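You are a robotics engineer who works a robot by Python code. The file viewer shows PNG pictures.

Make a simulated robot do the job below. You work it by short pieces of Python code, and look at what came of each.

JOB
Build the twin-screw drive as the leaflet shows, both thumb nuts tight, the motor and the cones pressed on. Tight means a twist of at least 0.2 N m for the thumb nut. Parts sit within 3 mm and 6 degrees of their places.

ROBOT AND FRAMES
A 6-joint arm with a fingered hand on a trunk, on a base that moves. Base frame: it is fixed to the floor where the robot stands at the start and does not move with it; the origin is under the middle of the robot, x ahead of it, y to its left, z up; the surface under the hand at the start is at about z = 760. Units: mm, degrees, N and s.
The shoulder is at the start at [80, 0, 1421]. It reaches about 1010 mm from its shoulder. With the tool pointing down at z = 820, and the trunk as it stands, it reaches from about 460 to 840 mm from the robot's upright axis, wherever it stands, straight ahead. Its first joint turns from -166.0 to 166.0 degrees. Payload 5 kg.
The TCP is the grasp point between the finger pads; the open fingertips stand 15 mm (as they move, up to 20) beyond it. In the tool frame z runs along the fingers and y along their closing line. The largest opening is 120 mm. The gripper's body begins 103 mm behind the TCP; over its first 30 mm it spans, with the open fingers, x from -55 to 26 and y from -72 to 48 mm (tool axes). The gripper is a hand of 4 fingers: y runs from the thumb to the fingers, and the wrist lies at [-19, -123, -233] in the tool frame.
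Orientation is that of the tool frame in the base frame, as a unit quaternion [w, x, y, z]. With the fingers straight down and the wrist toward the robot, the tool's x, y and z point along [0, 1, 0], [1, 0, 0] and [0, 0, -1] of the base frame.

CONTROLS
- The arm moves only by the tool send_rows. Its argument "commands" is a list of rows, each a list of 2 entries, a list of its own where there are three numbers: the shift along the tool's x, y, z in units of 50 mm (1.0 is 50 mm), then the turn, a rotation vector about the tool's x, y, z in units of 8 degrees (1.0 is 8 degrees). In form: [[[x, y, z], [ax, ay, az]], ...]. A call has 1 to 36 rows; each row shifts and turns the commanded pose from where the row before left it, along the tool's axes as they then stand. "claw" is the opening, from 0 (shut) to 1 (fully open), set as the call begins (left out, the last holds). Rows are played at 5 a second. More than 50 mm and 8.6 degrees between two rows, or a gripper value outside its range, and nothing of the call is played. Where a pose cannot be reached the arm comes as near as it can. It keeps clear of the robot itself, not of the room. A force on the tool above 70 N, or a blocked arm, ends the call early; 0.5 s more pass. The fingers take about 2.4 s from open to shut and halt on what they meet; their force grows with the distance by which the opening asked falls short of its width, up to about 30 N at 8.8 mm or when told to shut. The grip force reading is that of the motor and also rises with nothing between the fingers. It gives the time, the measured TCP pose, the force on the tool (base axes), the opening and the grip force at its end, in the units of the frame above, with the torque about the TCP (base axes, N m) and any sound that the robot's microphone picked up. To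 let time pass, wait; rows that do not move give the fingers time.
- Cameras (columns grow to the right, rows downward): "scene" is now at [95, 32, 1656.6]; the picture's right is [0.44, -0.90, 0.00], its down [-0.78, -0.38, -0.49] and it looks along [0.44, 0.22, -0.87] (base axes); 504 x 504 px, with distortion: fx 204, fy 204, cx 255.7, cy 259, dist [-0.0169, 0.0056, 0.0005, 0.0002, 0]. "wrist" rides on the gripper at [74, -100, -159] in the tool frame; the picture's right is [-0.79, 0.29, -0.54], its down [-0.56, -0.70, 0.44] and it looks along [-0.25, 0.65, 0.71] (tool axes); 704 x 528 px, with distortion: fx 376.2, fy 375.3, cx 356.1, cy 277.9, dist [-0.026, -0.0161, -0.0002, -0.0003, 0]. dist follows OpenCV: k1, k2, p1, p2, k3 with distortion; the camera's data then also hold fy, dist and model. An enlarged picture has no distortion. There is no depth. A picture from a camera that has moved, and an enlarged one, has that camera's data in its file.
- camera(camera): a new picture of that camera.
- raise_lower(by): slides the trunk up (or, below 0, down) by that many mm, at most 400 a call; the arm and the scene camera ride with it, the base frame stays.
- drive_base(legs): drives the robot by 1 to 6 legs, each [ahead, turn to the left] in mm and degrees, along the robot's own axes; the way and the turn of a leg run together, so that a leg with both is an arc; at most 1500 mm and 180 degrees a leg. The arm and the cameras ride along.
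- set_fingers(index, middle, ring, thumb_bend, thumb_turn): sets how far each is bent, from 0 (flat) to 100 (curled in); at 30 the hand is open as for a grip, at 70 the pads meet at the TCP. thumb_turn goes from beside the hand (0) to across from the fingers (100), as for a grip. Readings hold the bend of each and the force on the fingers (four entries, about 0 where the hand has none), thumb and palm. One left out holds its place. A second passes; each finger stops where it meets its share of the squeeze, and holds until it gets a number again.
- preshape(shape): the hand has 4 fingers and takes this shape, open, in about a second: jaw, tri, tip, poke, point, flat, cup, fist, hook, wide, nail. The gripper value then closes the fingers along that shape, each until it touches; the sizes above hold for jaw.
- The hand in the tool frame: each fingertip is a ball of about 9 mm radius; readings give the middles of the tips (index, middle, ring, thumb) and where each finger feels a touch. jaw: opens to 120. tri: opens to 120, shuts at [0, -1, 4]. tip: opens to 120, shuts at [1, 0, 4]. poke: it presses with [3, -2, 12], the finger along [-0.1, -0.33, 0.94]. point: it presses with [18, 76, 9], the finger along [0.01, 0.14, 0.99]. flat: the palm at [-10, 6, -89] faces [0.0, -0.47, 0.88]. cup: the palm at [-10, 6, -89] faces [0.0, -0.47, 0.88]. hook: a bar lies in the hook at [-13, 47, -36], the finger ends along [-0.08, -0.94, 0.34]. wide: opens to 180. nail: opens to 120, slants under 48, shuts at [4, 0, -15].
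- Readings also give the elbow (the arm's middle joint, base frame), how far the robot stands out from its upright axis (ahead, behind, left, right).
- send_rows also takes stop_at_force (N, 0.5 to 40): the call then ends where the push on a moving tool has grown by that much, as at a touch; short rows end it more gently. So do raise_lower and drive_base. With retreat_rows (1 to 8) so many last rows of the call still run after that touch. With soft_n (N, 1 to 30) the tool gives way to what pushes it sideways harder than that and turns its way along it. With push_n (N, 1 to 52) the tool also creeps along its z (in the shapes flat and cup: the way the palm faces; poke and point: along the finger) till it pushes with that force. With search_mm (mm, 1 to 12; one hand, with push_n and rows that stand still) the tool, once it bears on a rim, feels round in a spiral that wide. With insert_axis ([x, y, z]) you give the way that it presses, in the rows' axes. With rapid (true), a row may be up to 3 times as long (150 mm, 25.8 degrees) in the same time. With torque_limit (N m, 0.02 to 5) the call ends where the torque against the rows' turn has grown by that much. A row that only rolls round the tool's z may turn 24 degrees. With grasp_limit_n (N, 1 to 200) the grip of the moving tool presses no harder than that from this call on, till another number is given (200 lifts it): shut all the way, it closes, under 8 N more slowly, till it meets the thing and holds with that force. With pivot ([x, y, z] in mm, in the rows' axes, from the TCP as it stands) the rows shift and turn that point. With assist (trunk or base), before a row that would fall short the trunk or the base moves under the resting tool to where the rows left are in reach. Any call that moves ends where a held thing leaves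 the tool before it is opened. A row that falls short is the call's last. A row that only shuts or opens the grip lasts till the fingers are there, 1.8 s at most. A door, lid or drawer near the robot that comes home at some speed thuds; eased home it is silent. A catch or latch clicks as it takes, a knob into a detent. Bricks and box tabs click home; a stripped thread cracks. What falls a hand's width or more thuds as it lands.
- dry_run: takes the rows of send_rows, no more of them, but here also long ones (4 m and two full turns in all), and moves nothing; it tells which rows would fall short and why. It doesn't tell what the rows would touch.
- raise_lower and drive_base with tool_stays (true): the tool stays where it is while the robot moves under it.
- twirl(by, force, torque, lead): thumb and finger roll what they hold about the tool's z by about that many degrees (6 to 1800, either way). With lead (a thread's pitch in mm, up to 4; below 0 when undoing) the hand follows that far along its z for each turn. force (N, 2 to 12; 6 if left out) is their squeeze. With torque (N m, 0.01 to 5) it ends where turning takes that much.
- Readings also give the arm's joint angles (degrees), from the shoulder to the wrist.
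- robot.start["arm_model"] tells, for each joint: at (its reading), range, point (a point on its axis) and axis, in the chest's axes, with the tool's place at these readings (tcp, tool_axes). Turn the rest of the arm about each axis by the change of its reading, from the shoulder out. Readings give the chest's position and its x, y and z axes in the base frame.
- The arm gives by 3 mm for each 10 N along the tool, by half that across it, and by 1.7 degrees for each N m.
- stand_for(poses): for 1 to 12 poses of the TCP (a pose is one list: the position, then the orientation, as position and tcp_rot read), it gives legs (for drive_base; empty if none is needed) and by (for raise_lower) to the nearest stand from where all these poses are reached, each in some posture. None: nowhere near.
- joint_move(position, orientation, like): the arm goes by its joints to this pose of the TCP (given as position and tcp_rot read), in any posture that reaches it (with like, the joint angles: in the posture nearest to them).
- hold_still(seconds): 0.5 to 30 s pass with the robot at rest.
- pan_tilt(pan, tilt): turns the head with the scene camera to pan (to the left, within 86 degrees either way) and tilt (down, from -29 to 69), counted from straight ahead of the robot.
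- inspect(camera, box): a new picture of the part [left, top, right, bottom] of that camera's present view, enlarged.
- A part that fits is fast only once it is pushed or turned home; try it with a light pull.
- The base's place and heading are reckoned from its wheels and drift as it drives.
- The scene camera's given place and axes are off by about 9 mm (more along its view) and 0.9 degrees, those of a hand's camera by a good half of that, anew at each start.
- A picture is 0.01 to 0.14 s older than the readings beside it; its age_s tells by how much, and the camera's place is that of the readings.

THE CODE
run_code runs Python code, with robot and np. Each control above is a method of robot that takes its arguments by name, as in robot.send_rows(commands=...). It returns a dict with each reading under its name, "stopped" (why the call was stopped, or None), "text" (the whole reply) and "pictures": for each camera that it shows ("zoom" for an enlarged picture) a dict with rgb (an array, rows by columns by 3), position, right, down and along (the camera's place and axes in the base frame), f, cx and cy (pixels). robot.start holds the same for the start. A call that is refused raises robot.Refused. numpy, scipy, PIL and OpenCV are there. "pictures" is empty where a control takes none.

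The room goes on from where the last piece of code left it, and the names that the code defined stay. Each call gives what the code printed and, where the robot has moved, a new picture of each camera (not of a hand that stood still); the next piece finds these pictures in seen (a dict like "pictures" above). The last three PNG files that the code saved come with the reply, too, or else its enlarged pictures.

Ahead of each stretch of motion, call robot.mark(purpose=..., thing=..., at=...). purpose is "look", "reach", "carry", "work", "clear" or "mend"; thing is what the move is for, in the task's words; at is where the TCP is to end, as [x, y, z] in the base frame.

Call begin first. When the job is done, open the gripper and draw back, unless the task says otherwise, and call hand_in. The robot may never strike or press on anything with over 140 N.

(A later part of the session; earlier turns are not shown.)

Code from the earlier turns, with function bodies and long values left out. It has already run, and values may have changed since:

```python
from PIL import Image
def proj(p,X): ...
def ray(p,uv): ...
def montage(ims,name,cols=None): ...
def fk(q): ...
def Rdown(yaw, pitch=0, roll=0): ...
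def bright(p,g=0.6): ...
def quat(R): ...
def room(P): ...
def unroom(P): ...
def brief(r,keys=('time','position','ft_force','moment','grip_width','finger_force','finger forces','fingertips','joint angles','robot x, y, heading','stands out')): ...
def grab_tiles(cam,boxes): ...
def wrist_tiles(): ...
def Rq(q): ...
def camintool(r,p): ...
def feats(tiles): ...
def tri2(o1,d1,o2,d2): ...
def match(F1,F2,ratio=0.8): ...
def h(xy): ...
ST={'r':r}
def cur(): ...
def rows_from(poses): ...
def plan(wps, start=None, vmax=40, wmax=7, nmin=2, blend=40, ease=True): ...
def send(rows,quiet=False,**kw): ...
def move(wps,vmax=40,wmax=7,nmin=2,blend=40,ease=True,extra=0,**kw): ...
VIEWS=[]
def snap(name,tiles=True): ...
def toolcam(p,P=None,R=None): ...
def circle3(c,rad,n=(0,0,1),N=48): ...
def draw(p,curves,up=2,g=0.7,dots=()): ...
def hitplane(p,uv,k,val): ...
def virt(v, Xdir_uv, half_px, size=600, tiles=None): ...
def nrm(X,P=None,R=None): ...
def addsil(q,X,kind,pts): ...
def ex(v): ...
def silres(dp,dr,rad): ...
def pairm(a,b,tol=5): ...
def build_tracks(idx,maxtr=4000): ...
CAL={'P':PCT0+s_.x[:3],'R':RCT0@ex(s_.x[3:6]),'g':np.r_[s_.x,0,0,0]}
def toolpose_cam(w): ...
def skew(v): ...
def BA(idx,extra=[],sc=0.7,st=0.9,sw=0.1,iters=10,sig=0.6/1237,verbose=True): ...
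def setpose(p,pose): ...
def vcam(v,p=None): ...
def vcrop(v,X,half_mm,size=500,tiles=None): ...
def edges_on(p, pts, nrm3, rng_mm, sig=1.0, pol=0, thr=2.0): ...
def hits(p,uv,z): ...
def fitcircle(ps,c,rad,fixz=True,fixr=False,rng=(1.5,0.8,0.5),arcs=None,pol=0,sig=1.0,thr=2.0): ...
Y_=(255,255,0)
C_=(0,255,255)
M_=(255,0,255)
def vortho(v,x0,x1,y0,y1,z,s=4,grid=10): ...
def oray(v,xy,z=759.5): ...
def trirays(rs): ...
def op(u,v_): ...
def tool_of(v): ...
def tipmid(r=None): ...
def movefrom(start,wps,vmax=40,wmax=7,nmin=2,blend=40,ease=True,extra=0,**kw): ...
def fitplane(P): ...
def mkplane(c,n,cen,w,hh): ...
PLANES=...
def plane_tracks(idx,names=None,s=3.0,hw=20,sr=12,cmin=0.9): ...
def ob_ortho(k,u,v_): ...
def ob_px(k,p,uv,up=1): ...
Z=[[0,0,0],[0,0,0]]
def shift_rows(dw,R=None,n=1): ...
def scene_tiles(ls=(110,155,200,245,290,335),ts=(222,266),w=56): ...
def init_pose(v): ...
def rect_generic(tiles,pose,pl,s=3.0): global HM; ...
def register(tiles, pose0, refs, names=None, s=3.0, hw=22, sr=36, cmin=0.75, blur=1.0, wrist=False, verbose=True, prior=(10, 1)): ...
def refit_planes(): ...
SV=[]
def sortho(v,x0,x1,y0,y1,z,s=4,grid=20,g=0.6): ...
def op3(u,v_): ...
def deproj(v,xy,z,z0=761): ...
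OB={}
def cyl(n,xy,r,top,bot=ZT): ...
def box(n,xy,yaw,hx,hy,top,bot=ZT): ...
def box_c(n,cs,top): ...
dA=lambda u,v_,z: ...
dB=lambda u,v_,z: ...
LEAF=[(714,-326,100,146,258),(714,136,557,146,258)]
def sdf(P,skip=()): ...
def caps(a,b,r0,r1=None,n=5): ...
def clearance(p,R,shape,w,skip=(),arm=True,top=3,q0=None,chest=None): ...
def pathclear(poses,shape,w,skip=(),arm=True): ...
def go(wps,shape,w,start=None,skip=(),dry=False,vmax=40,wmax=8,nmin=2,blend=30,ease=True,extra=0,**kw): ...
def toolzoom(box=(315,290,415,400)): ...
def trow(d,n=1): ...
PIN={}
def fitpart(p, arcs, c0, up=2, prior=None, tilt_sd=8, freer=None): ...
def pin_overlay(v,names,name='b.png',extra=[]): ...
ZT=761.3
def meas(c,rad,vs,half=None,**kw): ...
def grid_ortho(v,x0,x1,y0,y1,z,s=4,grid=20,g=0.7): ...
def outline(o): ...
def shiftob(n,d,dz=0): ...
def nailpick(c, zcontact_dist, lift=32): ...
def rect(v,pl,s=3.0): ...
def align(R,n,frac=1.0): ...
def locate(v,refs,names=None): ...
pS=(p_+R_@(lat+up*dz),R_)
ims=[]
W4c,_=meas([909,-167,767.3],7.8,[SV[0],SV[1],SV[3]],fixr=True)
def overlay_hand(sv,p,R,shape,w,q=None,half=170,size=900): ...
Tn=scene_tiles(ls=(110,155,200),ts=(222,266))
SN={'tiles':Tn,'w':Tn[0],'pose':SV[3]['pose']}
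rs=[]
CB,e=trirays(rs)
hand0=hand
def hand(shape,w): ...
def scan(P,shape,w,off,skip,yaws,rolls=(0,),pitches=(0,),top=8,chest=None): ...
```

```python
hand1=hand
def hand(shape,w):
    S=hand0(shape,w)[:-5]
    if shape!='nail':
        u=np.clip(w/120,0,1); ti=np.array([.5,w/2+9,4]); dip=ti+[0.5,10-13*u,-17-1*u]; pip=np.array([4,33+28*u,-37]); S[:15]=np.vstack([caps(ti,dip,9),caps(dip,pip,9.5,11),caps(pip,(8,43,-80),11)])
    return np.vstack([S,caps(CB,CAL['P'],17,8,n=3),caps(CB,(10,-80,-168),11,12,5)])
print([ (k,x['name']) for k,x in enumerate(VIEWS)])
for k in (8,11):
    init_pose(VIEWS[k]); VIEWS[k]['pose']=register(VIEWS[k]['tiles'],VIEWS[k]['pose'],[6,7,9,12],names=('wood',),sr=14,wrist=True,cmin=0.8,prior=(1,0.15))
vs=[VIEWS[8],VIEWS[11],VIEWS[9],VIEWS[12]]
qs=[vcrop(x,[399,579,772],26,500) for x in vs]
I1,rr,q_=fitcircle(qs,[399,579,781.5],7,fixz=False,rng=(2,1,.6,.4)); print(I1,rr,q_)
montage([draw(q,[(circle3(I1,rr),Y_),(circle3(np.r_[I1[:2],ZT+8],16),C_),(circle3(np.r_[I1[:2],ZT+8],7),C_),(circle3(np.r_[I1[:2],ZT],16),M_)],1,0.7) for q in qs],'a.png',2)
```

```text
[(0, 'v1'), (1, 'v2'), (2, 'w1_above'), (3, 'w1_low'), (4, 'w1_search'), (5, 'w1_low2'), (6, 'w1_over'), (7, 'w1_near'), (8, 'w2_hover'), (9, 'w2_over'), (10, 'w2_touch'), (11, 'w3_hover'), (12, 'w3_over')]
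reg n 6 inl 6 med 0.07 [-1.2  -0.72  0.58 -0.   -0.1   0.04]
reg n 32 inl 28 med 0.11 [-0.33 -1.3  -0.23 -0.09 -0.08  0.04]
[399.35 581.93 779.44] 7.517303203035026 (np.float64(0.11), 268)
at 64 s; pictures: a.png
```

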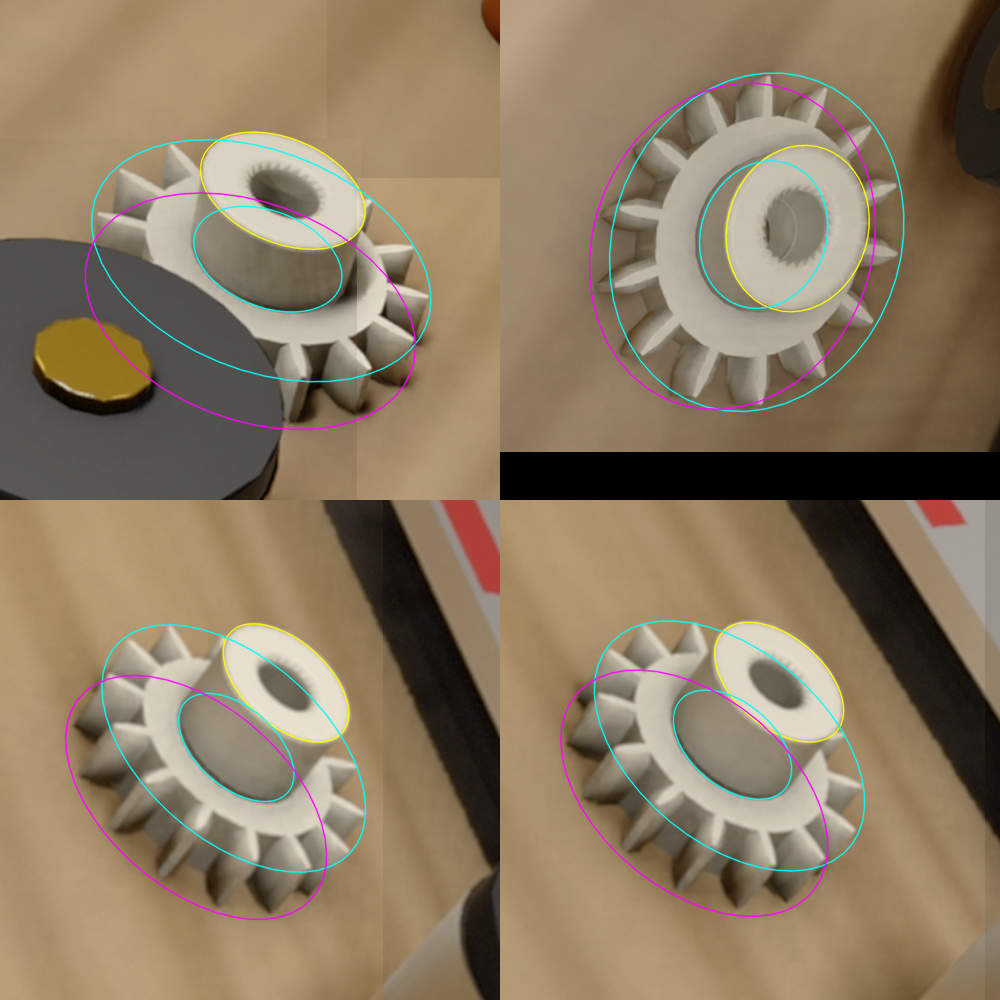

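```python
cyl('idler1',I1,15.6,ZT+8); cyl('idler1h',I1,7.5,ZT+18)
I2=OB['idler2'][1]+[-0.5,0]; cyl('idler2',I2,15.6,ZT+8); cyl('idler2h',I2,7.5,ZT+18)
PN=OB['pinion'][1]+[0,0]; cyl('pinion',PN,11.6,ZT+12); cyl('pinionh',PN,6,ZT+25); cyl('pinions',PN,2.5,ZT+36)
print('idler2'); scan(np.r_[I2,ZT+17.3],'tip',26,[0.3,-.5,3.5],('idler2','idler2h'),range(-30,71,5),(0,5,10,15),(0,5,10),top=10)
print('pinion'); scan(np.r_[PN,ZT+22],'tip',24,[0.3,-.5,3.5],('pinion','pinionh','pinions'),range(-50,71,5),(0,5,10),(0,5,10),top=10)
print('w4 no pinion'); scan(np.r_[W4c[:2],ZT+9.3],'nail',24,[3.4,-1,-16],('w4','pinion','pinionh','pinions'),range(0,61,5),(0,),top=5)
print('w4'); scan(np.r_[W4c[:2],ZT+9.3],'nail',22,[3.4,-1,-16],('w4',),range(-70,61,3),(-12,-8,-4,0,4,8,12),top=10)
print('w4 tip'); scan(np.r_[W4c[:2],ZT+9.6],'tip',24,[0.3,-.5,3.5],('w4',),range(-70,61,5),(0,),top=5)
```

```text
idler2
yaw,pitch,roll (0, 5, 10) [('pinions', 13.6, 54), ('mast', 16.2, 96), ('leaf0', 16.5, 64)] q=[ 17.  33.  66.  21. -61. -17.] err=0
yaw,pitch,roll (-10, 5, 15) [('pinions', 13.3, 54), ('mast', 14.2, 96), ('leaf0', 17.3, 64)] q=[ 16.  31.  69.  18. -59.  -4.] err=0
yaw,pitch,roll (5, 5, 10) [('mast', 12.1, 96), ('pinions', 13.3, 54), ('wall', 16.8, 44)] q=[ 18.  35.  63.  25. -63. -23.] err=0
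yaw,pitch,roll (10, 5, 5) [('wall', 13.0, 44), ('leaf0', 14.8, 64), ('pinions', 18.0, 54)] q=[ 17.  35.  64.  24. -63. -29.] err=0
yaw,pitch,roll (-10, 0, 10) [('leaf0', 12.3, 64), ('pinions', 12.4, 54), ('wall', 17.4, 60)] q=[ 14.  34.  66.  12. -64.  -3.] err=0
yaw,pitch,roll (-15, 0, 15) [('pinions', 11.9, 39), ('leaf0', 18.6, 64), ('pinionh', 19.9, 39)] q=[ 15.  33.  67.  14. -63.   3.] err=0
yaw,pitch,roll (-15, 5, 15) [('leaf0', 11.9, 64), ('pinions', 15.1, 39), ('pinion', 20.8, 1)] q=[ 15.  30.  71.  13. -58.   3.] err=0
yaw,pitch,roll (-20, 0, 15) [('pinions', 11.7, 39), ('leaf0', 14.0, 64), ('pinionh', 18.4, 5)] q=[ 14.  32.  69.   9. -62.   9.] err=0
yaw,pitch,roll (-5, 5, 10) [('leaf0', 11.4, 64), ('pinions', 14.5, 54), ('mast', 22.4, 96)] q=[ 16.  32.  68.  17. -60. -10.] err=0
yaw,pitch,roll (-5, 0, 10) [('pinions', 11.3, 54), ('wall', 15.5, 60), ('leaf0', 16.4, 64)] q=[ 15.  35.  64.  16. -64.  -9.] err=0
pinion
yaw,pitch,roll (-15, 10, 10) [('mast', 13.2, 96), ('leaf0', 13.4, 80), ('w4', 13.8, 15)] q=[ 17.  33.  64.  10. -51.  -0.] err=0
yaw,pitch,roll (-10, 10, 5) [('wall', 11.6, 9), ('w4', 12.5, 15), ('leaf0', 13.5, 80)] q=[ 16.  34.  64.  10. -51.  -7.] err=0
yaw,pitch,roll (-5, 10, 5) [('wall', 10.5, 9), ('w4', 11.5, 15), ('mast', 12.5, 96)] q=[ 17.  35.  62.  16. -52. -15.] err=0
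yaw,pitch,roll (-15, 5, 10) [('leaf0', 9.6, 80), ('wall', 11.1, 60), ('w4', 14.5, 15)] q=[ 17.  37.  60.  10. -55.  -1.] err=0
yaw,pitch,roll (0, 10, 5) [('mast', 8.7, 96), ('wall', 9.5, 9), ('w4', 10.8, 15)] q=[ 19.  36.  60.  21. -53. -23.] err=0
yaw,pitch,roll (-10, 5, 10) [('wall', 9.3, 60), ('w4', 13.4, 15), ('leaf0', 17.4, 80)] q=[ 18.  38.  58.  15. -56.  -8.] err=0
yaw,pitch,roll (-5, 10, 0) [('wall', 9.0, 9), ('w4', 11.4, 15), ('leaf0', 14.4, 80)] q=[ 16.  34.  64.  10. -52. -13.] err=0
yaw,pitch,roll (-5, 5, 10) [('wall', 7.6, 60), ('w4', 12.5, 15), ('idler2', 21.6, 15)] q=[ 19.  39.  55.  20. -56. -15.] err=0
yaw,pitch,roll (0, 10, 0) [('wall', 7.5, 44), ('w4', 10.7, 15), ('mast', 16.4, 96)] q=[ 17.  35.  62.  16. -52. -21.] err=0
yaw,pitch,roll (5, 10, 5) [('wall', 7.0, 44), ('mast', 7.2, 96), ('w4', 10.3, 15)] q=[ 20.  38.  57.  26. -54. -30.] err=0
w4 no pinion
yaw,pitch,roll (40, 0, 0) [('idler2', 11.6, 5), ('propGb', 12.3, 17), ('idler2h', 16.4, 7)] q=[ 23.  53.  27.  36. -66. -74.] err=0
yaw,pitch,roll (35, 0, 0) [('propGb', 9.3, 18), ('idler2', 14.7, 5), ('idler2h', 20.4, 7)] q=[ 23.  49.  36.  34. -66. -67.] err=0
yaw,pitch,roll (30, 0, 0) [('propGb', 6.3, 18), ('idler2', 17.8, 5), ('propG', 19.4, 19)] q=[ 22.  46.  42.  31. -66. -60.] err=0
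yaw,pitch,roll (25, 0, 0) [('propGb', 3.5, 18), ('mast', 14.4, 96), ('propG', 15.1, 19)] q=[ 22.  43.  46.  29. -65. -54.] err=0
yaw,pitch,roll (20, 0, 0) [('propGb', 1.2, 18), ('mast', 10.0, 96), ('propG', 10.9, 19)] q=[ 21.  41.  50.  26. -64. -47.] err=0
w4
yaw,pitch,roll (47, 0, -12) [('pinions', 1.3, 39), ('pinionh', 1.7, 39), ('pinion', 5.7, 5)] q=[ 22.  43.  46.  33. -67. -80.] err=0
yaw,pitch,roll (50, 0, -12) [('pinions', 0.4, 54), ('pinionh', 2.6, 39), ('idler2', 5.4, 5)] q=[ 22.  45.  43.  34. -68. -84.] err=0
yaw,pitch,roll (44, 0, -12) [('pinions', 0.2, 39), ('pinionh', 1.0, 39), ('pinion', 3.8, 5)] q=[ 22.  42.  48.  31. -67. -76.] err=0
yaw,pitch,roll (-37, 0, 12) [('propGb', -0.1, 18), ('leaf0', 0.5, 80), ('propG', 7.8, 19)] q=[ 15.  30.  68.  -5. -60.  27.] err=0
yaw,pitch,roll (50, 0, -8) [('pinions', -0.1, 54), ('pinionh', 0.9, 39), ('idler2', 5.8, 5)] q=[ 23.  49.  34.  36. -68. -84.] err=0
yaw,pitch,roll (47, 0, -8) [('pinions', -0.2, 39), ('pinionh', 0.1, 39), ('pinion', 5.3, 5)] q=[ 22.  47.  38.  34. -68. -80.] err=0
yaw,pitch,roll (41, 0, -12) [('pinions', -0.7, 39), ('pinionh', 0.5, 39), ('pinion', 1.9, 5)] q=[ 21.  41.  50.  30. -66. -73.] err=0
yaw,pitch,roll (-34, 0, 12) [('propGb', -0.9, 18), ('leaf0', 4.9, 80), ('propG', 5.4, 19)] q=[ 16.  31.  67.  -2. -59.  23.] err=0
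yaw,pitch,roll (50, 0, -4) [('pinionh', -0.9, 39), ('pinions', -0.6, 39), ('idler2', 6.1, 5)] q=[ 23.  57.  18.  38. -65. -88.] err=0
yaw,pitch,roll (53, 0, -12) [('pinions', -0.9, 54), ('pinionh', 3.7, 39), ('idler2h', 4.0, 7)] q=[ 22.  47.  40.  35. -69. -88.] err=0
w4 tip
yaw,pitch,roll (45, 0, 0) [('pinions', 7.3, 39), ('pinion', 7.5, 1), ('pinionh', 10.4, 5)] q=[ 23.  54.  29.  36. -71. -77.] err=0
yaw,pitch,roll (40, 0, 0) [('pinion', 5.9, 1), ('pinions', 6.8, 39), ('pinionh', 8.1, 5)] q=[ 23.  50.  37.  34. -71. -70.] err=0
yaw,pitch,roll (-20, 0, 0) [('propGb', 4.4, 16), ('pinion', 7.9, 2), ('pinionh', 9.9, 6)] q=[ 14.  33.  68.  -4. -64.   6.] err=0
yaw,pitch,roll (35, 0, 0) [('pinion', 4.4, 2), ('pinionh', 6.0, 5), ('pinions', 6.8, 39)] q=[ 23.  47.  43.  33. -71. -63.] err=0
yaw,pitch,roll (-15, 0, 0) [('propGb', 3.9, 16), ('pinion', 6.1, 2), ('pinionh', 7.5, 6)] q=[ 15.  33.  67.   0. -64.  -0.] err=0
at 64 s; pictures: none, as the robot has not moved
```

```python
for w in (34,40,44):
    print('w',w); scan(np.r_[W4c[:2],ZT+9.3],'nail',w,[3.4,w/2-10,-16],('w4',),range(36,57,2),(-6,-3,0),top=4)
za=toolzoom((325,318,385,378))
print('nail corners',hitplane(za,np.array([503,228])/2,2,-7),hitplane(za,np.array([779,372])/2,2,-7))
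```

```text
w 34
yaw,pitch,roll (50, 0, -6) [('pinions', 3.6, 41), ('mast', 3.6, 78), ('pinionh', 3.7, 39)] q=[ 23.  51.  31.  36. -69. -85.] err=0
yaw,pitch,roll (48, 0, -6) [('pinions', 3.1, 41), ('pinionh', 3.5, 39), ('pinion', 5.8, 5)] q=[ 23.  49.  34.  36. -69. -82.] err=0
yaw,pitch,roll (46, 0, -6) [('pinions', 2.6, 41), ('pinionh', 3.5, 39), ('pinion', 4.6, 5)] q=[ 23.  48.  37.  35. -69. -79.] err=0
yaw,pitch,roll (44, 0, -6) [('pinions', 2.3, 41), ('pinion', 3.4, 5), ('pinionh', 3.5, 39)] q=[ 23.  47.  39.  34. -69. -77.] err=0
w 40
yaw,pitch,roll (48, 0, -6) [('pinions', 4.8, 41), ('pinionh', 5.6, 39), ('pinion', 5.8, 5)] q=[ 24.  49.  35.  36. -69. -82.] err=0
yaw,pitch,roll (46, 0, -6) [('pinions', 4.6, 41), ('pinion', 4.6, 5), ('pinionh', 5.7, 39)] q=[ 23.  48.  38.  35. -69. -79.] err=0
yaw,pitch,roll (44, 0, -6) [('pinion', 3.4, 5), ('pinions', 4.4, 41), ('pinionh', 5.8, 39)] q=[ 23.  46.  40.  34. -69. -77.] err=0
yaw,pitch,roll (48, 0, -3) [('pinions', 3.4, 41), ('mast', 4.4, 78), ('pinionh', 4.7, 39)] q=[ 24.  54.  25.  37. -68. -84.] err=0
w 44
yaw,pitch,roll (48, 0, -6) [('mast', 5.4, 78), ('pinion', 5.8, 5), ('pinions', 6.1, 41)] q=[ 24.  49.  35.  36. -70. -82.] err=0
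yaw,pitch,roll (46, 0, -6) [('pinion', 4.6, 5), ('pinions', 6.0, 41), ('pinionh', 7.3, 39)] q=[ 24.  47.  38.  35. -70. -79.] err=0
yaw,pitch,roll (46, 0, -3) [('pinion', 4.3, 5), ('pinions', 4.8, 41), ('pinionh', 6.5, 39)] q=[ 24.  51.  30.  36. -69. -81.] err=0
yaw,pitch,roll (46, 0, 0) [('pinions', 3.8, 41), ('pinion', 4.0, 5), ('pinionh', 5.7, 39)] q=[ 24.  60.  12.  39. -64. -86.] err=0
nail corners [ 9.05  6.48 -7.  ] [-0.76  7.55 -7.  ]
at 64 s; pictures: 362_zoom.png
```

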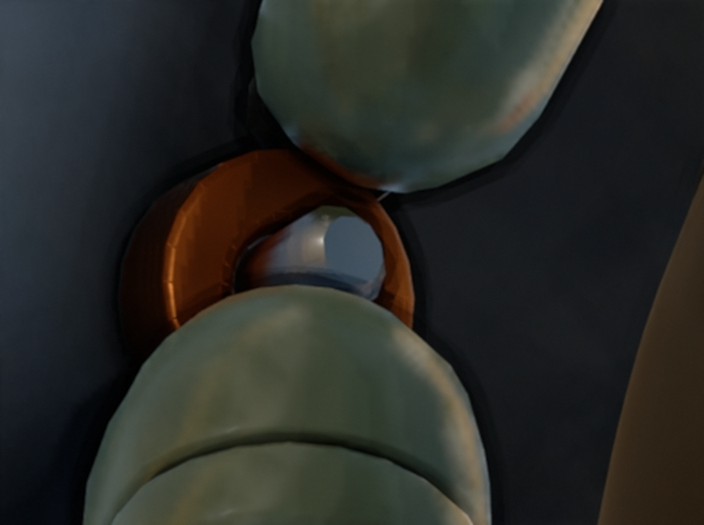

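```python
SP=SV[3]['pose']
def szoom(box): return setpose(robot.inspect(camera='scene',box=list(box))['pictures']['zoom'],SP)
za=szoom((395,270,465,340)); zb=szoom((330,175,400,275))
def lines_room(xs,y0,y1,z): return [(np.array([unroom([x,y0,z]),unroom([x,y1,z])]),Y_) for x in xs]
L=LEAF[0]
edge=np.array([unroom([714,-326,ZT]),unroom([860,-326,ZT+258])])
montage([draw(za,lines_room([900,920],-700,-1300,0),1.8,0.5),draw(zb,[(edge,Y_)]+lines_room([920],-300,-482,ZT),1.8,0.6)],'a.png')
print(za['rgb'].shape,zb['rgb'].shape)
pl=PLANES['leaf2']; print(room(pl['n']),room(pl['o']))
```

```text
(504, 504, 3) (504, 504, 3)
[-0.87 -0.    0.5 ] [ 856.42  105.02 1011.15]
at 64 s; pictures: a.png
```

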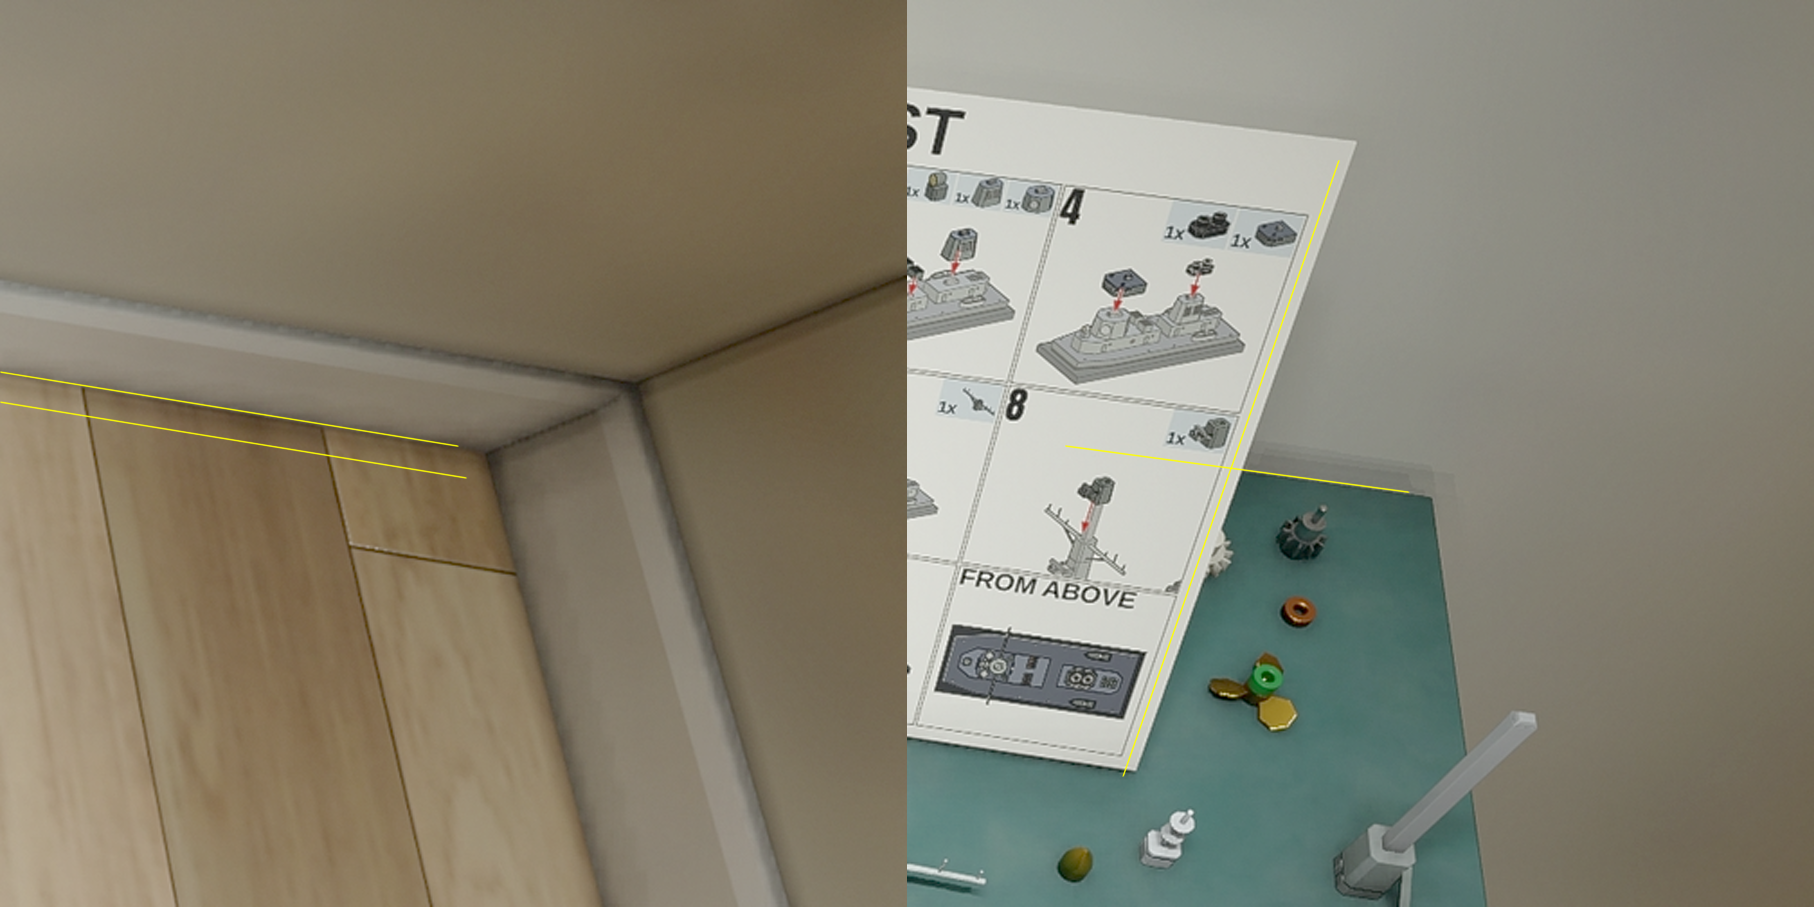

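```python
def on_plane(p,uv,pl): d=ray(p,uv); o=p['position']; return o+d*((pl['o']-o)@pl['n'])/(d@pl['n'])
print(room(on_plane(zb,np.array([1357-907,142])/1.8,pl)),room(on_plane(zb,np.array([1135-907,770])/1.8,pl)))
WALL=930; LEAF[0]=(713,-332,100,153,266); LEAF[1]=(713,132,557,153,266)
M,e=trirays([(zb['position'],ray(zb,np.array([1524-907,719])/1.8)),(VIEWS[5]['pose'][0],ray(vcam(VIEWS[5]),(638,82)))]); print('mast top',M,e,OB['mast'])
cyl('mast',M,6.5,M[2]+1)
print('idler2'); scan(np.r_[I2,ZT+17.3],'tip',26,[0.3,-.5,3.5],('idler2','idler2h','pinion','pinionh','pinions','w4'),range(-30,71,5),(0,5,10,15),(0,5,10),top=6)
print('pinion'); scan(np.r_[PN,ZT+22],'tip',24,[0.3,-.5,3.5],('pinion','pinionh','pinions'),range(-50,71,5),(0,5,10),(0,5,10),top=8)
print('w4 no pinion'); scan(np.r_[W4c[:2],ZT+9.3],'nail',24,[3.4,-1,-16],('w4','pinion','pinionh','pinions'),range(0,61,5),(0,),top=3)
```

```text
[ 864.63 -331.26 1025.11] [ 715.09 -330.48  766.  ]
mast top [ 771.93 -227.28  906.38] [0.57, 0.57] ('c', array([ 765.24, -224.54]), 7, 918, 760.7)
idler2
yaw,pitch,roll (0, 0, 15) [('wall', 22.9, 44), ('leaf0', 26.2, 64), ('mast', 28.1, 96)] q=[ 18.  38.  59.  25. -65. -17.] err=0
yaw,pitch,roll (-5, 0, 15) [('leaf0', 21.8, 64), ('wall', 26.5, 60), ('mast', 30.2, 96)] q=[ 17.  36.  62.  21. -64. -11.] err=0
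yaw,pitch,roll (10, 5, 10) [('mast', 19.8, 96), ('leaf0', 20.7, 64), ('wall', 21.8, 44)] q=[ 18.  36.  60.  29. -64. -30.] err=0
yaw,pitch,roll (15, 5, 10) [('wall', 19.0, 44), ('mast', 19.0, 96), ('leaf0', 25.7, 64)] q=[ 19.  39.  56.  32. -65. -36.] err=0
yaw,pitch,roll (5, 0, 15) [('wall', 18.9, 44), ('mast', 27.6, 96), ('leaf0', 30.6, 64)] q=[ 19.  40.  55.  28. -66. -24.] err=0
yaw,pitch,roll (5, 0, 10) [('wall', 17.6, 44), ('leaf0', 18.6, 64), ('propGb', 32.1, 17)] q=[ 17.  38.  59.  23. -66. -22.] err=0
pinion
yaw,pitch,roll (-15, 10, 10) [('w4', 13.8, 15), ('leaf0', 13.8, 80), ('idler2', 17.5, 15)] q=[ 17.  33.  64.  10. -51.  -0.] err=0
yaw,pitch,roll (-10, 5, 10) [('w4', 13.4, 15), ('leaf0', 16.8, 80), ('wall', 17.3, 60)] q=[ 18.  38.  58.  15. -56.  -8.] err=0
yaw,pitch,roll (-10, 10, 10) [('w4', 12.6, 15), ('mast', 17.6, 96), ('idler2', 19.0, 15)] q=[ 18.  34.  62.  16. -51.  -8.] err=0
yaw,pitch,roll (-10, 10, 5) [('w4', 12.5, 15), ('leaf0', 13.9, 80), ('idler2', 19.3, 15)] q=[ 16.  34.  64.  10. -51.  -7.] err=0
yaw,pitch,roll (-5, 5, 5) [('w4', 12.5, 15), ('wall', 12.5, 60), ('leaf0', 16.4, 80)] q=[ 17.  39.  58.  14. -56. -14.] err=0
yaw,pitch,roll (-5, 5, 10) [('w4', 12.5, 15), ('wall', 15.6, 60), ('idler2', 21.6, 15)] q=[ 19.  39.  55.  20. -56. -15.] err=0
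yaw,pitch,roll (0, 5, 10) [('w4', 11.8, 15), ('wall', 12.3, 44), ('idler2', 23.2, 15)] q=[ 20.  41.  52.  24. -57. -23.] err=0
yaw,pitch,roll (-5, 10, 10) [('w4', 11.7, 15), ('mast', 13.9, 96), ('wall', 19.9, 9)] q=[ 19.  36.  60.  22. -52. -16.] err=0
w4 no pinion
yaw,pitch,roll (40, 0, 0) [('idler2', 11.6, 5), ('propGb', 12.3, 17), ('idler2h', 16.4, 7)] q=[ 23.  53.  27.  36. -66. -74.] err=0
yaw,pitch,roll (35, 0, 0) [('propGb', 9.3, 18), ('idler2', 14.7, 5), ('idler2h', 20.4, 7)] q=[ 23.  49.  36.  34. -66. -67.] err=0
yaw,pitch,roll (30, 0, 0) [('propGb', 6.3, 18), ('idler2', 17.8, 5), ('propG', 19.4, 19)] q=[ 22.  46.  42.  31. -66. -60.] err=0
at 64 s; pictures: none, as the robot has not moved
```

```python
cyl('mast0',(768,-226),8,912)
Rg=Rdown(-5,5,5); gP=np.r_[PN,ZT+22]-Rg@[0.3,-.5,3.5]; hov=gP+[0,0,38]
pA=pS[0]+[12,-15,85]
wps=[([640,60,930],Rdown(10,3,3)),([880,-150,935],Rg),(hov+[-5,0,45],Rg),(hov,Rg)]
poses=plan(wps,(pA,Rdown(42)),45,8,blend=50); pathclear(poses,'tip',40)
robot.mark(purpose='clear',thing='third washer',at=[float(x) for x in pA])
r=send([Z,Z]+rows_from(plan([(pS[0]+[0,0,45],pS[1]),(pA,Rdown(42))],pS,30,8,blend=20)),claw=24/120)
robot.mark(purpose='reach',thing='pinion (it stands in the way of the fourth washer)',at=[float(x) for x in gP])
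r=robot.preshape(shape='tip'); ST['r']=r; brief(r)
v=snap('plate3'); p_,R_=locate(v,[6,7,9]); pin_overlay(v,PIN)
```

```text
rows 23 worst (('leaf0', 10.5, 0), array([822., -99., 934.])) ikerr 0.0 q5 min -105.0 q3 max 146.0 max dq 10.0
stopped: None | time=66.2 position=[367.5, 424.8, 856.5] ft_force=[0.4, -1.4, 0.0] moment=[0.0, 0.01, 0.0] grip_width=25.0 finger_force=0.1 finger forces=[0.0, 0.1, 0.0, 0.1, 0.0, 0.1] fingertips=[[3.9, 20.4, -14.8], [-10.7, -5.3, -55.7], [-32.6, -7.7, -65.7], [3.2, -23.1, -17.9]] joint angles=[-76.1, 1.9, 0.0, 129.0, -19.8, -98.2, 26.0] robot x, y, heading=[132.3, 2.3, -0.0] stands out=[307.0, 296.0, 480.0, 338.0]
stopped: None | time=67.1 position=[367.5, 424.9, 856.7] ft_force=[0.1, -0.3, 0.6] moment=[0.03, -0.04, -0.02] grip_width=111.6 finger_force=0.1 finger forces=[0.0, 0.0, 0.0, 0.0, 0.0, 0.1] fingertips=[[0.5, 64.2, 5.0], [-10.7, -5.3, -55.7], [-32.6, -7.7, -65.7], [0.7, -68.1, 2.3]] joint angles=[-76.1, 2.0, 0.0, 129.0, -19.8, -98.3, 25.9] robot x, y, heading=[132.3, 2.3, -0.0] stands out=[307.0, 296.0, 479.0, 338.0]
reg n 126 inl 123 med 0.02 [-0.29 -1.21 -0.32  0.15  0.07  0.14]
at 67 s; pictures: scene, wrist, b.png
```

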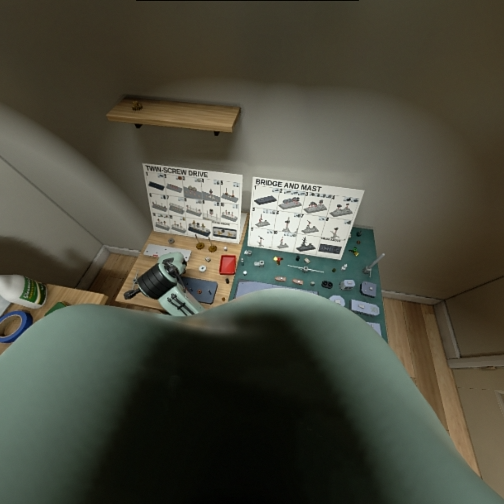

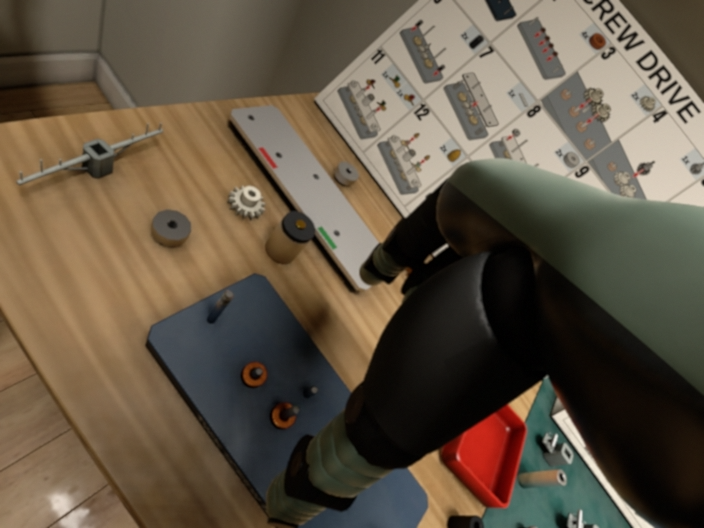

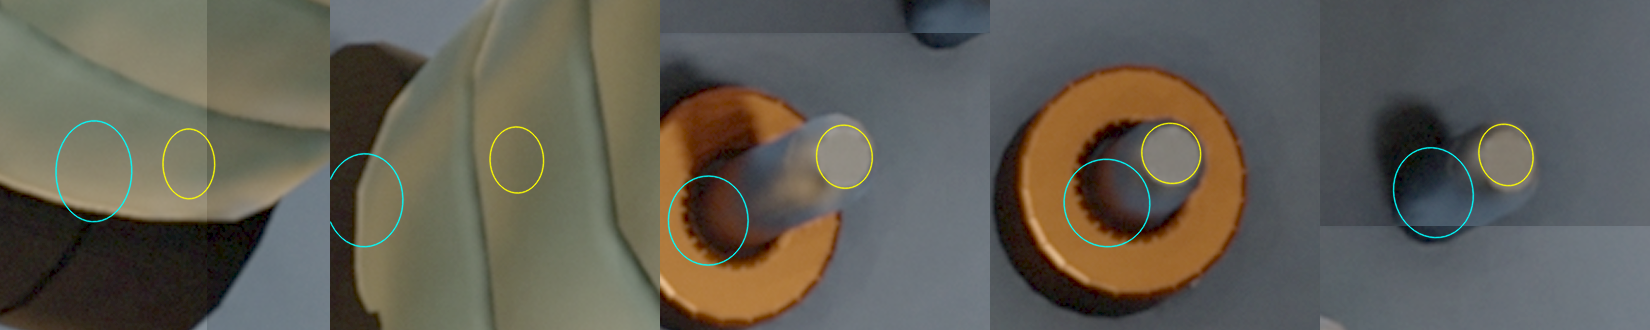

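```python
wps=[([560,290,905],Rdown(25,1,1)),([745,-110,945],Rdown(0,4,4)),([885,-162,935],Rg),(hov+[-8,0,40],Rg)]
poses=plan(wps,(p_,R_),45,8,blend=60); pathclear(poses,'tip',40)
print(robot.dry_run(commands=rows_from(poses))['text'][:200])
r=send(rows_from(poses),claw=26/120)
v=snap('corner1'); init_pose(v)
q=vcam(v,robot.inspect(camera='wrist',box=[150,230,450,500])['pictures']['zoom'])
Image.fromarray(draw(q,[(outline(OB[n]),Y_) for n in ('pinion','pinionh','pinions','w4','idler2','idler2h','propG')],2,0.5)).save('a.png')
```

```text
rows 23 worst (('wall', 18.9, 9), array([ 946., -157.,  865.])) ikerr 0.0 q5 min -104.0 q3 max 138.0 max dq 9.0
every row is in reach
fingertips at the last pose, as now bent (base frame): [[1010.0, -160.0, 870.0], [935.0, -170.0, 923.0], [929.0, -193.0, 931.0], [878.0, -149.0, 860.0]]
stopped: None | time=72.3 position=[945.3, -154.4, 868.6] ft_force=[-1.2, -0.5, 0.4] moment=[0.01, -0.01, -0.02] grip_width=25.2 finger_force=0.0 finger forces=[0.0, 0.1, 0.1, 0.1, 0.0, 0.1] fingertips=[[1.4, 22.1, 4.7], [-12.4, -5.2, -55.4], [-33.0, -8.1, -65.2], [-0.6, -22.3, 4.0]] joint angles=[17.2, 39.1, 0.0, 70.7, 12.4, -69.6, -10.6] robot x, y, heading=[132.3, 2.3, -0.0] stands out=[869.0, 296.0, 338.0, 338.0]
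at 72 s; pictures: scene, wrist, a.png
```

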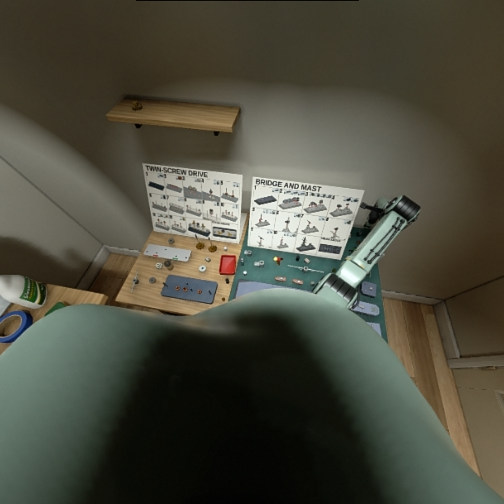

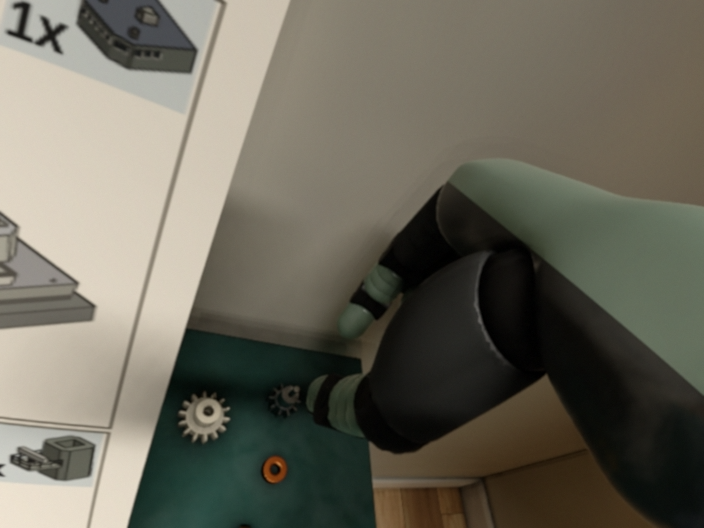

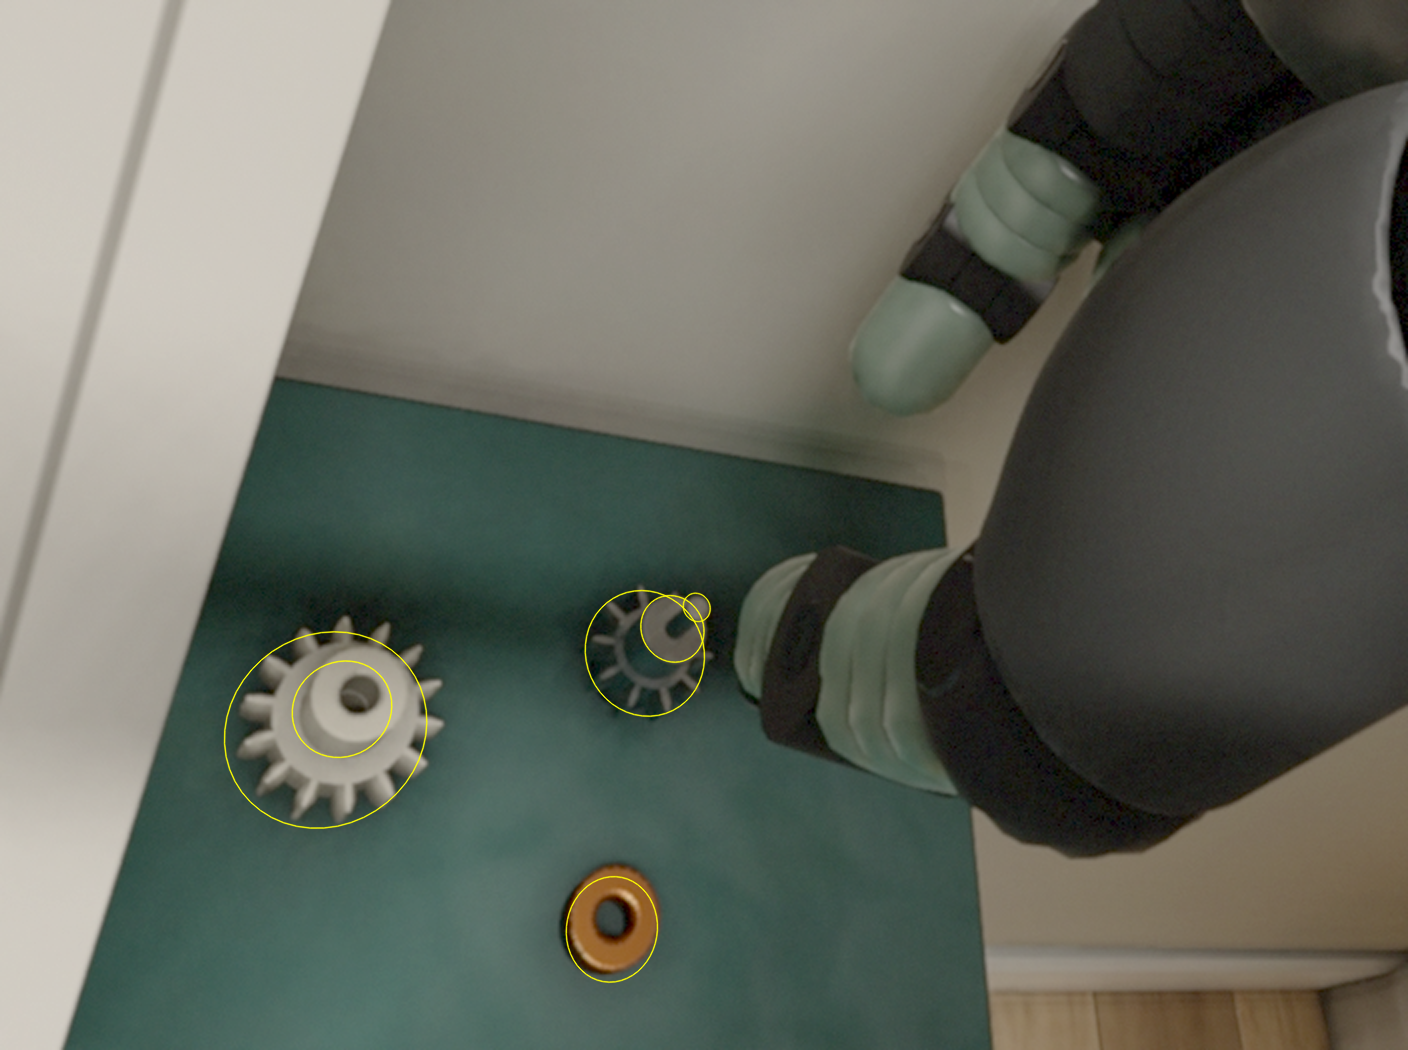

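```python
def wz(v,X,half_px):
    u,w=proj(vcam(v),X); hw=half_px; hh=half_px*.75
    return vcam(v,robot.inspect(camera='wrist',box=[int(max(0,u-hw)),int(max(0,w-hh)),int(min(704,u+hw)),int(min(528,w+hh))])['pictures']['zoom'])
qp=wz(v,np.r_[PN,780],32); qi=wz(v,np.r_[I2,772],40); qw=wz(v,W4c,30)
W4n,_,q_=fitcircle([qw],W4c,7.8,fixr=True,rng=(2.5,1.2,.6,.4)); print('w4',W4n,q_)
I2n,_,q_=fitcircle([qi],np.r_[I2+[2,-2],ZT+18.2],7.5,fixr=True,rng=(2,1.2,.6,.4)); print('idler2',I2n,q_)
PH,rr,q_=fitcircle([qp],np.r_[PN,ZT+25],6,rng=(1.5,1,.6,.4)); print('hub',PH,rr,q_)
qs=[vcrop(x,np.r_[PN,780],25,525) for x in (SV[0],SV[3])]
cv_=[(circle3(PH,rr),Y_),(circle3(np.r_[PH[:2],ZT+36],2.5),Y_),(circle3(np.r_[PH[:2],ZT+14],11.5),C_),(circle3(np.r_[PH[:2],ZT],11.5),M_)]
montage([draw(qp,cv_,1,0.5),draw(qi,[(circle3(I2n,7.5),Y_)],1,0.7)]+[draw(q,cv_,1,0.5) for q in qs],'a.png',2)
```

```text
w4 [ 911.99 -167.18  767.3 ] (np.float64(0.08), 76)
idler2 [ 926.76 -111.91  779.5 ] (np.float64(0.04), 87)
hub [ 953.8  -156.66  786.3 ] 5.94846170535755 (np.float64(0.01), 81)
at 72 s; pictures: a.png
```

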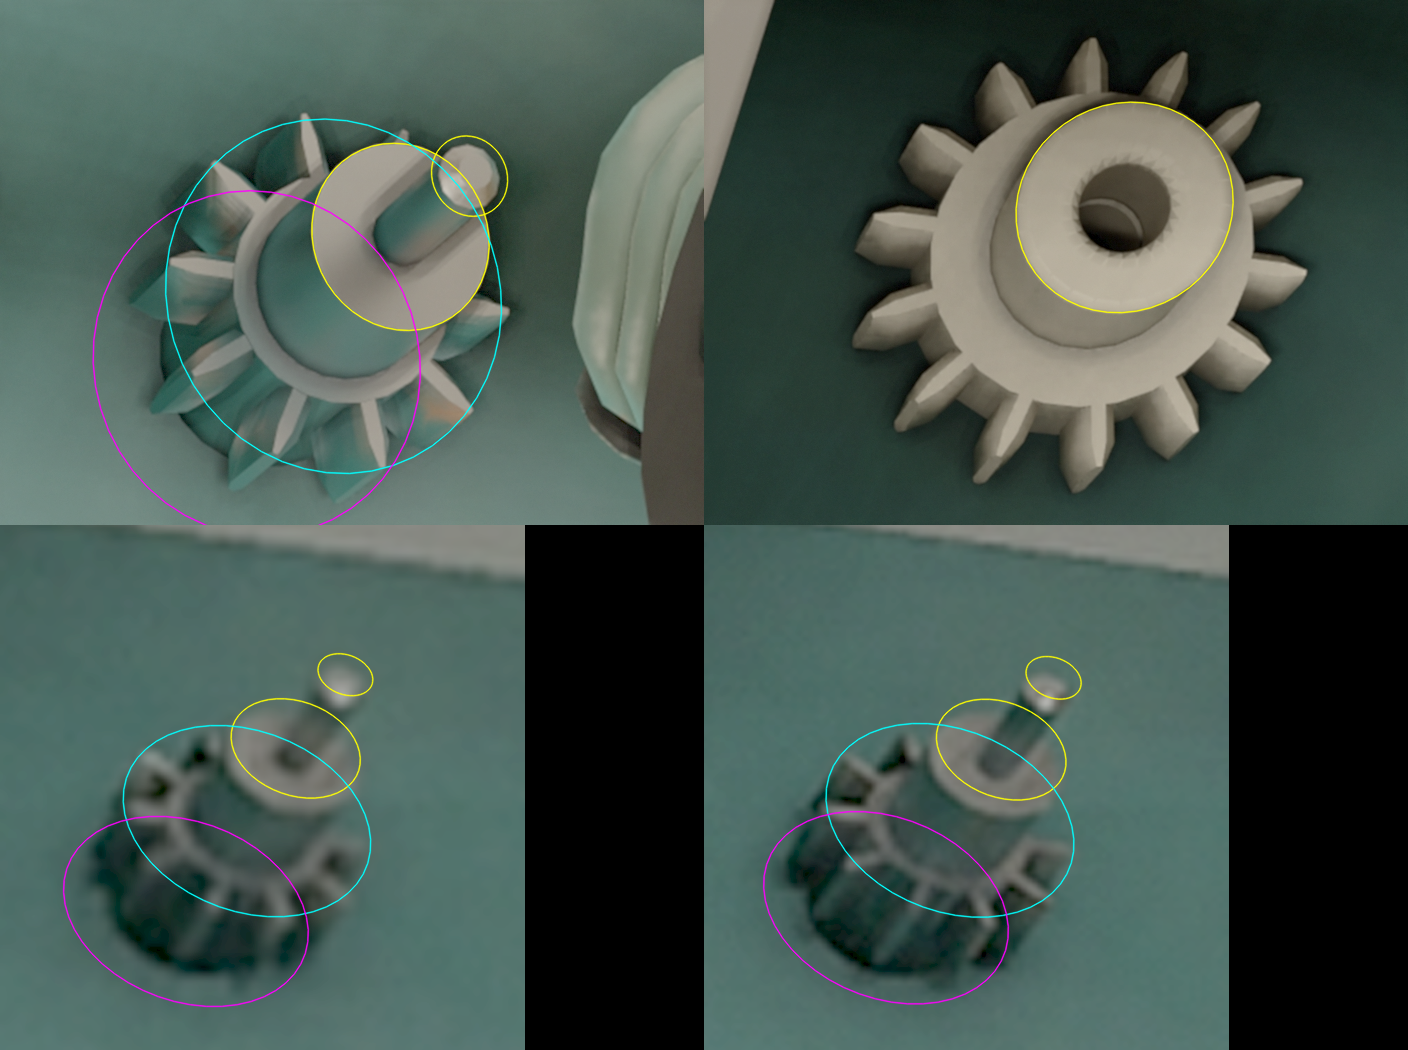

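```python
off=np.r_[(W4n-W4c)[:2],0]
for nm,uvs,uvw in (('hub top',(292,237),proj(qp,PH)),('shaft top',(342,165),(470,175))):
    X,e=trirays([(qs[1]['position']+off,ray(qs[1],uvs)),(qp['position'],ray(qp,uvw))]); print(nm,X,e)
    if nm=='hub top': PH2=X
for zz in (772,773,774,775): print(zz,fitcircle([qp],np.r_[PH2[:2],zz],7.3,rng=(.8,.5,.3),arcs=[(110,280)]))
```

```text
hub top [ 953.7  -156.65  786.54] [0.05, 0.05]
shaft top [ 953.73 -156.57  797.49] [0.07, 0.07]
772 (array([ 955.3 , -156.33,  772.  ]), np.float64(8.179331572561606), (np.float64(0.06), 16))
773 (array([ 954.49, -156.79,  773.  ]), np.float64(7.411953836190572), (np.float64(0.11), 19))
774 (array([ 955.39, -156.78,  774.  ]), np.float64(8.13970943261598), (np.float64(0.08), 25))
775 (array([ 954.42, -157.03,  775.  ]), np.float64(7.459225890828273), (np.float64(0.02), 40))
at 72 s; pictures: none, as the robot has not moved
```

```python
PN=PH2[:2].copy(); cyl('pinion',PN,11.6,ZT+15); cyl('pinionh',PN,6,ZT+25); cyl('pinions',PN,2.2,ZT+36)
cyl('w4',W4n,8,767.3); I2=I2n[:2].copy(); cyl('idler2',I2,15.6,ZT+8); cyl('idler2h',I2,7.5,ZT+18)
SKP=('pinion','pinionh','pinions')
Rg=Rdown(-6,3,6); TM=np.array([0.4,-0.5,4.3]); gP=np.r_[PN,ZT+24]-Rg@TM
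print(clearance(gP,Rg,'tip',26,SKP,top=5))
poses=plan([(gP+[0,0,40],Rg),(gP+[0,0,14],Rg)],tool_of(v),25,4,blend=10); pathclear(poses,'tip',26,SKP)
r=send(rows_from(poses))
v=snap('pinion_hover'); init_pose(v); p_,R_=tool_of(v)
qp=wz(v,PH2,45); PH3,rr,q_=fitcircle([qp],PH2,5.95,fixr=True,rng=(2,1,.6,.4)); print(PH3,q_,'tipmid',p_+R_@tipmid())
Image.fromarray(draw(qp,[(circle3(PH3,rr),Y_)],1.5,0.5)).save('a.png')
```

```text
([('wall', 10.5, 60), ('w4', 13.1, 15), ('leaf0', 15.7, 80), ('idler2', 21.4, 15), ('idler2h', 25.6, 15)], 'q=[ 17.  40.  56.  14. -58. -12.] err=0')
rows 4 worst (('wall', 10.5, 60), array([ 954., -158.,  814.])) ikerr 0.0 q5 min -70.0 q3 max 71.0 max dq 5.0
stopped: None | time=73.4 position=[953.6, -157.5, 802.7] ft_force=[0.0, 0.4, 0.6] moment=[0.0, -0.01, 0.01] grip_width=25.2 finger_force=0.1 finger forces=[0.1, 0.1, 0.1, 0.1, 0.0, 0.0] fingertips=[[1.4, 22.1, 4.7], [-12.4, -5.2, -55.4], [-33.0, -8.1, -65.2], [-0.6, -22.3, 4.0]] joint angles=[17.3, 40.1, 0.0, 58.2, 13.5, -59.9, -11.4] robot x, y, heading=[132.3, 2.3, -0.0] stands out=[878.0, 296.0, 338.0, 338.0]
[ 953.24 -157.62  786.54] (np.float64(0.05), 66) tipmid [ 953.64 -157.95  798.36]
at 73 s; pictures: scene, wrist, a.png
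```

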